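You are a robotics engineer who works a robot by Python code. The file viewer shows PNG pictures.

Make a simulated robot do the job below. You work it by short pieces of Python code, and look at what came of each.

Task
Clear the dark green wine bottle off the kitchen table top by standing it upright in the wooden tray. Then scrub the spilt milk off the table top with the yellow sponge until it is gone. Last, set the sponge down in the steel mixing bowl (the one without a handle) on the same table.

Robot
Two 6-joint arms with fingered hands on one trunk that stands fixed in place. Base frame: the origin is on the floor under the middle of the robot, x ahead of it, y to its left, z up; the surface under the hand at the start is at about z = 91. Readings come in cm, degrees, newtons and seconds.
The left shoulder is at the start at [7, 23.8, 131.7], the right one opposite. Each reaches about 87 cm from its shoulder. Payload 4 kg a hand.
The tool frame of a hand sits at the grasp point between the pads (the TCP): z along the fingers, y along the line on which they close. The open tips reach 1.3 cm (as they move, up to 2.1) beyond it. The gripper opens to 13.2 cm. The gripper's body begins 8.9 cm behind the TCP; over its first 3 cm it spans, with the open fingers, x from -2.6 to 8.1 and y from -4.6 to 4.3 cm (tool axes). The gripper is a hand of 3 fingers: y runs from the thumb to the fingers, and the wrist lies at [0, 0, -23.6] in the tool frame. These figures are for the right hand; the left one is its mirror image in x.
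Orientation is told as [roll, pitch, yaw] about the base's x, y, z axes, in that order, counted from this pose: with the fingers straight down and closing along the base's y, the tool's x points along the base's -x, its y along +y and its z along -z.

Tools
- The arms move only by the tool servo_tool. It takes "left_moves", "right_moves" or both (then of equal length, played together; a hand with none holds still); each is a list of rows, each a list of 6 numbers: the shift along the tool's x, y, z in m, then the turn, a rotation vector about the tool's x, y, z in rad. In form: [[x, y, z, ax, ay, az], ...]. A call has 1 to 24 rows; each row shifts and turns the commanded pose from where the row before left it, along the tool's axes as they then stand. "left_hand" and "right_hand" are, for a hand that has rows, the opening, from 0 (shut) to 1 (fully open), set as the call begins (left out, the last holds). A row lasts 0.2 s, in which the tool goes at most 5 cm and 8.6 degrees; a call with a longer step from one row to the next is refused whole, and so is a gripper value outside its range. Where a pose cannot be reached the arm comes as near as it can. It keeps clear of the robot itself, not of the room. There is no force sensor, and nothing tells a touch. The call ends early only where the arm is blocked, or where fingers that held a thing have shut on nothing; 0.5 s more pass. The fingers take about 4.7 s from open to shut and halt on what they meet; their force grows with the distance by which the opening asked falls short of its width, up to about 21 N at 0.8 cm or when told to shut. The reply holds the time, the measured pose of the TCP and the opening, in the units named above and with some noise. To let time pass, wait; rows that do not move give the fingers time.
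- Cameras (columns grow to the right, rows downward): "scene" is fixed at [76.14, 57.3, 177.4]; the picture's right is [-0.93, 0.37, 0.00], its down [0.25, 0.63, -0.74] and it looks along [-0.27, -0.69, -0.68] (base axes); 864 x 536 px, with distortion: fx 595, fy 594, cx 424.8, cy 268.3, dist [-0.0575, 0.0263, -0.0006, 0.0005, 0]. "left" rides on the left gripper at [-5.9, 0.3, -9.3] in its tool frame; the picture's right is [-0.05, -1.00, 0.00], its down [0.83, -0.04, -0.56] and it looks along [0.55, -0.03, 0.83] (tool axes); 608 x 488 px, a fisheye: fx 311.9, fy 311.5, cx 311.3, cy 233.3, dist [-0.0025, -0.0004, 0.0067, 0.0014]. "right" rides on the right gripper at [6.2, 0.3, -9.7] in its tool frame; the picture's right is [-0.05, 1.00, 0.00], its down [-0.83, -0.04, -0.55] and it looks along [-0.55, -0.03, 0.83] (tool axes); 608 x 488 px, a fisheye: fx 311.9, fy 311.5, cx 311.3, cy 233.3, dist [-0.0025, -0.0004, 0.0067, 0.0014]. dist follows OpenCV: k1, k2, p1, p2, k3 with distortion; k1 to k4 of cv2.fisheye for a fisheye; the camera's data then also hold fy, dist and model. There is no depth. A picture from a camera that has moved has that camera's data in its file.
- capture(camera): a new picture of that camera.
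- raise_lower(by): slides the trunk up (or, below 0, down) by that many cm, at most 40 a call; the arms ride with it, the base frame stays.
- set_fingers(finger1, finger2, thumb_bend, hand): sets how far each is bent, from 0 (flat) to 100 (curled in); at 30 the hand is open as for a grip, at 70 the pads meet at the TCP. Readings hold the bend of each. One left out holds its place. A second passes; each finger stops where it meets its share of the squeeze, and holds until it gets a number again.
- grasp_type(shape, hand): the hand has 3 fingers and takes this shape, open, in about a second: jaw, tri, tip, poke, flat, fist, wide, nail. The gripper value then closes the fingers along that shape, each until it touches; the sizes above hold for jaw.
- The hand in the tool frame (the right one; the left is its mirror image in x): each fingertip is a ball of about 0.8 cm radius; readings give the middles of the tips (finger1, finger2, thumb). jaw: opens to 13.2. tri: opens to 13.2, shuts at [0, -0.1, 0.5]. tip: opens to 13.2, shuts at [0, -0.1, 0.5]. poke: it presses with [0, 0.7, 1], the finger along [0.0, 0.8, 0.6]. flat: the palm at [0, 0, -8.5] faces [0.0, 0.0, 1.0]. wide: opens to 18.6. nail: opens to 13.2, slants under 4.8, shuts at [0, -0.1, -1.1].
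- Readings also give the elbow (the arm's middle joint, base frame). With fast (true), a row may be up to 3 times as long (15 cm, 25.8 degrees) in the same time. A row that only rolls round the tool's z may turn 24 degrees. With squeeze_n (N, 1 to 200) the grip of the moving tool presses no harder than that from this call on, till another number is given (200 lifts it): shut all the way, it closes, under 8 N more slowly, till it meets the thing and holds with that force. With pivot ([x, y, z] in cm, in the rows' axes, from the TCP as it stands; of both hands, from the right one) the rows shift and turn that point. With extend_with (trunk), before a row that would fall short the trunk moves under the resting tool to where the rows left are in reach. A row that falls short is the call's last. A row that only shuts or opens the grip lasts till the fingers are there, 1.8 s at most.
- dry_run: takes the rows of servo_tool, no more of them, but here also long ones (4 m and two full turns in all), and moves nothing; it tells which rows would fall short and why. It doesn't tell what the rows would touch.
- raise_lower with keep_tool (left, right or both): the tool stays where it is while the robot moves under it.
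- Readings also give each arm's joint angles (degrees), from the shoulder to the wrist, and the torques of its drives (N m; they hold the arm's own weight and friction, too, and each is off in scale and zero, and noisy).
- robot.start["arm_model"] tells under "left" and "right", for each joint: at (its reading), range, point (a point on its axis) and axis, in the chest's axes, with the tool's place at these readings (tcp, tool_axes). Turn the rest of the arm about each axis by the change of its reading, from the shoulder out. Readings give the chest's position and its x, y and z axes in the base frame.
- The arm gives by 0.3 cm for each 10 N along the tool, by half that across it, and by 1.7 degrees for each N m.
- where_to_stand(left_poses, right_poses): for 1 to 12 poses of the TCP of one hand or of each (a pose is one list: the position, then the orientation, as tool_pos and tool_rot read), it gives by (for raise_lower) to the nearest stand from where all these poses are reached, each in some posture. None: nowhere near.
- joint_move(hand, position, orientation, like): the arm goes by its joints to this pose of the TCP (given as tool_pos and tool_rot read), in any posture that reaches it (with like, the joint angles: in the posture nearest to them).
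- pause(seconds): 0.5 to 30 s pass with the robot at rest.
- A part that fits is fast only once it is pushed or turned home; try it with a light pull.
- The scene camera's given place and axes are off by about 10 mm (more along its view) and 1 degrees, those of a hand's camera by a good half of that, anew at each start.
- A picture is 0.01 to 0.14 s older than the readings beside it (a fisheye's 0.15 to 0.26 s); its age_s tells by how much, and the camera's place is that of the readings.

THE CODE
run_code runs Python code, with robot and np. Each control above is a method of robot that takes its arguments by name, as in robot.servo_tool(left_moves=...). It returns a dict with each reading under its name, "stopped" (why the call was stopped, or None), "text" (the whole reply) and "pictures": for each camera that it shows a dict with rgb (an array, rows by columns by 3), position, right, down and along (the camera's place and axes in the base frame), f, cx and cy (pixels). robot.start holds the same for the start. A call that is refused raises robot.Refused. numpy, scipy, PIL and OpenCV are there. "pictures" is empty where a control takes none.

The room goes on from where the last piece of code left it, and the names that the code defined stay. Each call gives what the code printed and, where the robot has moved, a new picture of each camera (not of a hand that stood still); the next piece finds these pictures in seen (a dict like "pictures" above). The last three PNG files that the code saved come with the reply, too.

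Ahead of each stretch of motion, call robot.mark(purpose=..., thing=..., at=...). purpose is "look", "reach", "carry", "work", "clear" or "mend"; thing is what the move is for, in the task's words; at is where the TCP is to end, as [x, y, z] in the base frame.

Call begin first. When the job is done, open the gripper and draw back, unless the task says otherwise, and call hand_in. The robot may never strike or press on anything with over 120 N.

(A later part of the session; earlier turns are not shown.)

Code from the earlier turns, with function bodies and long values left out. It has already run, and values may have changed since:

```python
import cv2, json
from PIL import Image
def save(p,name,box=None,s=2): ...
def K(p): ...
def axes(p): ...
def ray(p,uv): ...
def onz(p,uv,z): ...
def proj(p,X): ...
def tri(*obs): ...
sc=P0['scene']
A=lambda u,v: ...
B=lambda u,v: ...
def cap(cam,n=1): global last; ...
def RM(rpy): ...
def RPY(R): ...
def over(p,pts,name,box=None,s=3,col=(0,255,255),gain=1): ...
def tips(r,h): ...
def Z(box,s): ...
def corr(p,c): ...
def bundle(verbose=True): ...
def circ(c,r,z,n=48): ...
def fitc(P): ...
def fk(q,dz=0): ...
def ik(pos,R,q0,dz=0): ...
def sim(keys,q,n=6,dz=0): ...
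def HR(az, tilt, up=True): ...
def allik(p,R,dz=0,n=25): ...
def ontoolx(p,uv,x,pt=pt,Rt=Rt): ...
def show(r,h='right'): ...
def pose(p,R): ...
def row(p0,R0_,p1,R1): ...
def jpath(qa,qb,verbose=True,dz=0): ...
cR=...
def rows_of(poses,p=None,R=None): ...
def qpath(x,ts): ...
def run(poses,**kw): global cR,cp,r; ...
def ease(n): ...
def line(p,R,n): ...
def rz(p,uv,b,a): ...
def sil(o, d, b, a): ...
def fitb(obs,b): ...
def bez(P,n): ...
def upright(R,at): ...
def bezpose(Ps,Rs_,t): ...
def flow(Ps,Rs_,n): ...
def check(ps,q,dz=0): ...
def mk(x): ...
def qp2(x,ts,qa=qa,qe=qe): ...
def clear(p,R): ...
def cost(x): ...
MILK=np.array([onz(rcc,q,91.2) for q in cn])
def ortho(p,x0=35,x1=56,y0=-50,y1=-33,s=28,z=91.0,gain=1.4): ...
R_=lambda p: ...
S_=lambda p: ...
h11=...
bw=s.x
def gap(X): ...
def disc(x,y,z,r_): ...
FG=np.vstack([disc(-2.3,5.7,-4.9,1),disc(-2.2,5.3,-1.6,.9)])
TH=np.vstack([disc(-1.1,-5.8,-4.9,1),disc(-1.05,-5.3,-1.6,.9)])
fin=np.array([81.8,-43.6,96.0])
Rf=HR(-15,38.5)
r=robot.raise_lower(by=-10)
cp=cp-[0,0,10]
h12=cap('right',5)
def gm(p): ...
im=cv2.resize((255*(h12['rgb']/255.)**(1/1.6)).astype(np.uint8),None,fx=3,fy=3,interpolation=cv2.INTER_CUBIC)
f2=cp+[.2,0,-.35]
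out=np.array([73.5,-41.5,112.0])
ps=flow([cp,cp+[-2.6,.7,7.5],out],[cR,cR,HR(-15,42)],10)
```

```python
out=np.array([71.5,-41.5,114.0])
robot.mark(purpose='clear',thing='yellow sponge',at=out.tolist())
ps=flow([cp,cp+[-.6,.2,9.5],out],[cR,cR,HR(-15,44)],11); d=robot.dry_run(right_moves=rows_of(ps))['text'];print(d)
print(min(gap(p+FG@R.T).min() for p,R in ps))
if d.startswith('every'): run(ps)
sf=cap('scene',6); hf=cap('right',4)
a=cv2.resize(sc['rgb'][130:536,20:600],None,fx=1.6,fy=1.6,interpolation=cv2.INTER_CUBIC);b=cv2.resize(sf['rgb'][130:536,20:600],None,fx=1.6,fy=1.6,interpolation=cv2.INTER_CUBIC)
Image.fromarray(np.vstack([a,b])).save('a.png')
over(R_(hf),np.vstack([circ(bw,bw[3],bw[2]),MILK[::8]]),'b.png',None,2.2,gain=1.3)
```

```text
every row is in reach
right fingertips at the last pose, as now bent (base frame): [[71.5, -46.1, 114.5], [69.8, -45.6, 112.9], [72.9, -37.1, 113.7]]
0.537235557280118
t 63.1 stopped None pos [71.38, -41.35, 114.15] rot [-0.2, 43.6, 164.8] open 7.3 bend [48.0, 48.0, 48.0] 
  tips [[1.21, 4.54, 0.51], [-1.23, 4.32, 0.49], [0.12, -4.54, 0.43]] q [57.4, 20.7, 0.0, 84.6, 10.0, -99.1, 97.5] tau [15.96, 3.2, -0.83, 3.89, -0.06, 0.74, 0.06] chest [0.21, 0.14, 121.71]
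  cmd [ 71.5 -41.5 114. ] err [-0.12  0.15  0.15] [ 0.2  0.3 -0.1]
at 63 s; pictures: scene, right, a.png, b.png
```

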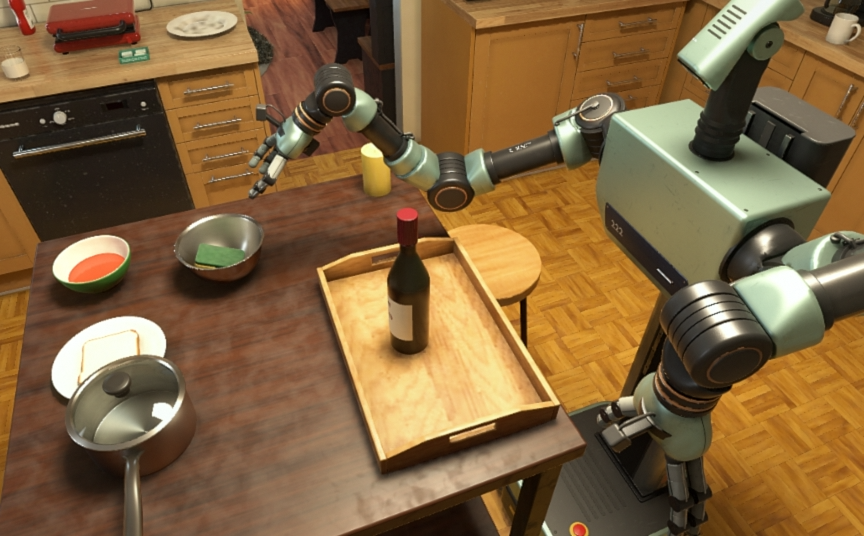

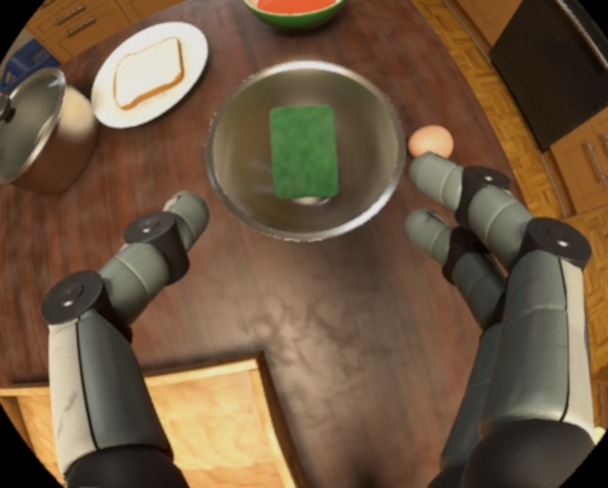

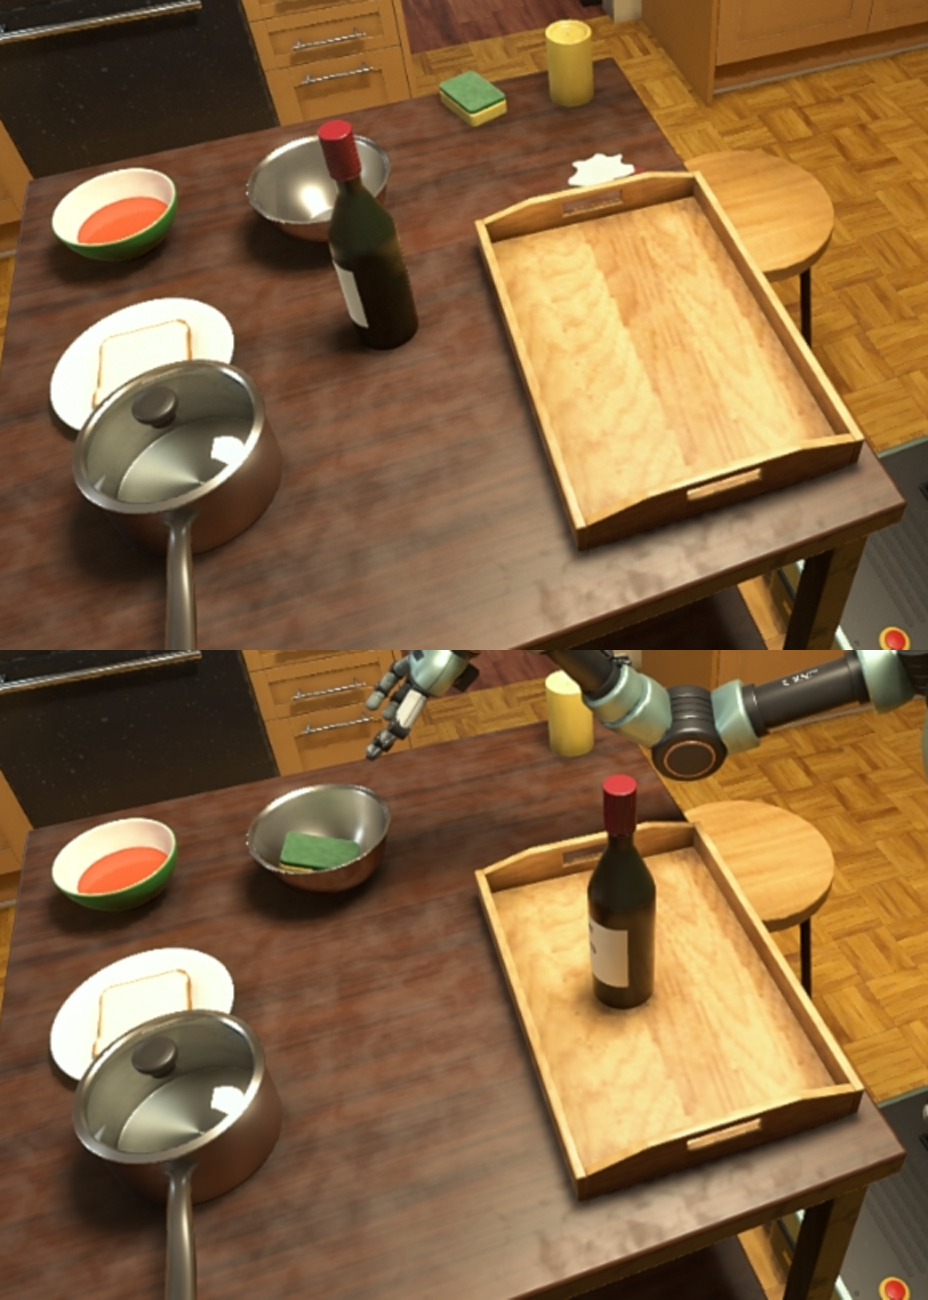

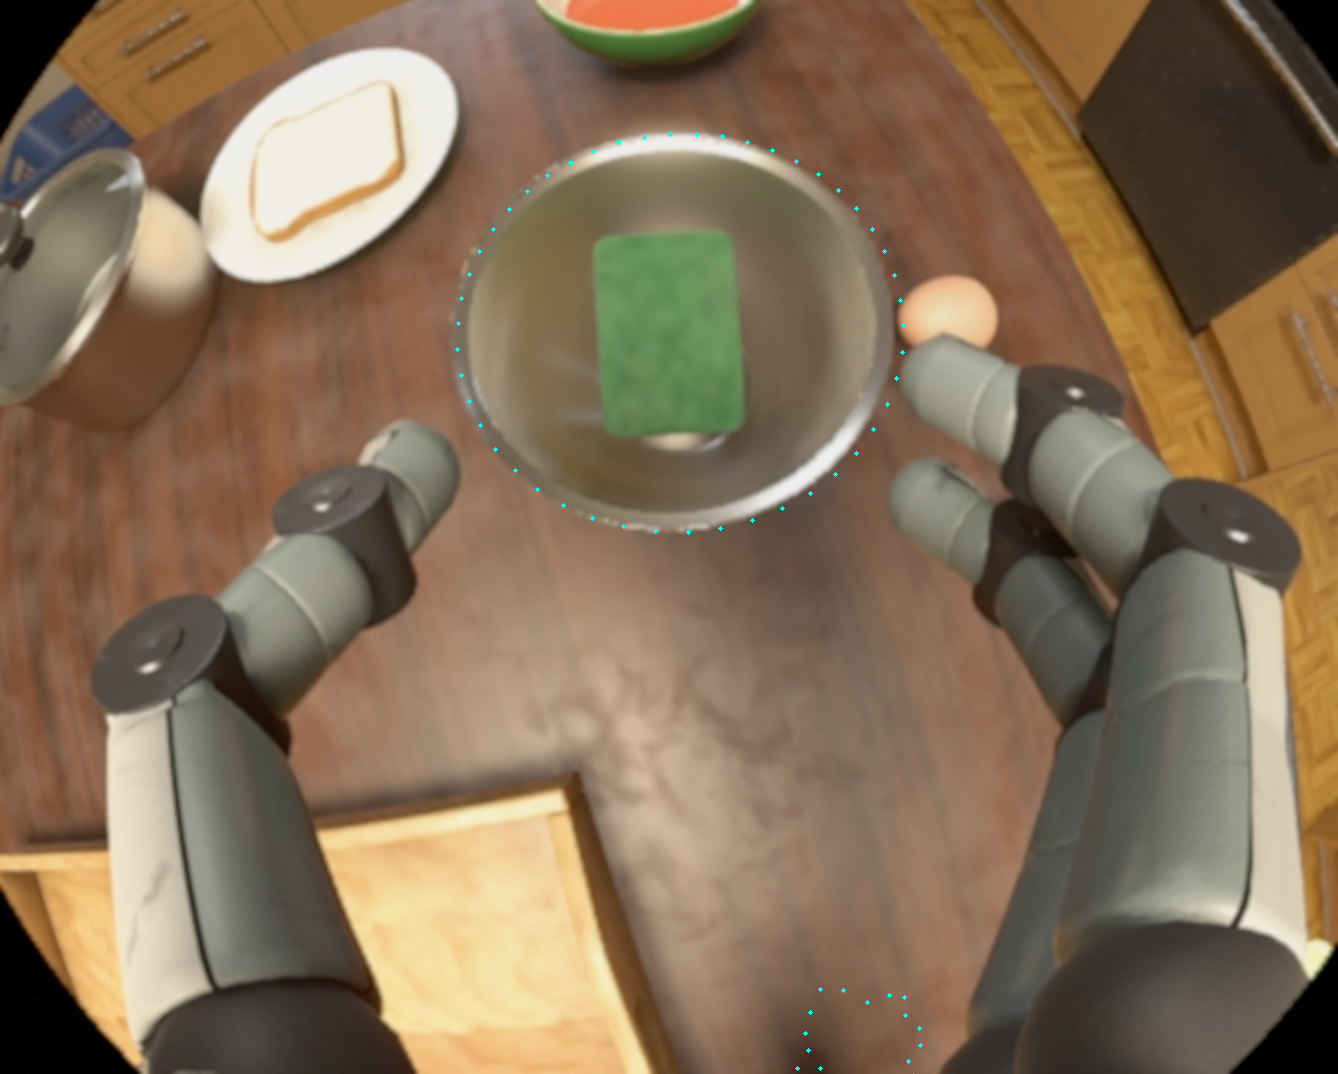

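Request:
hand_in()

```text
Handed in.
```

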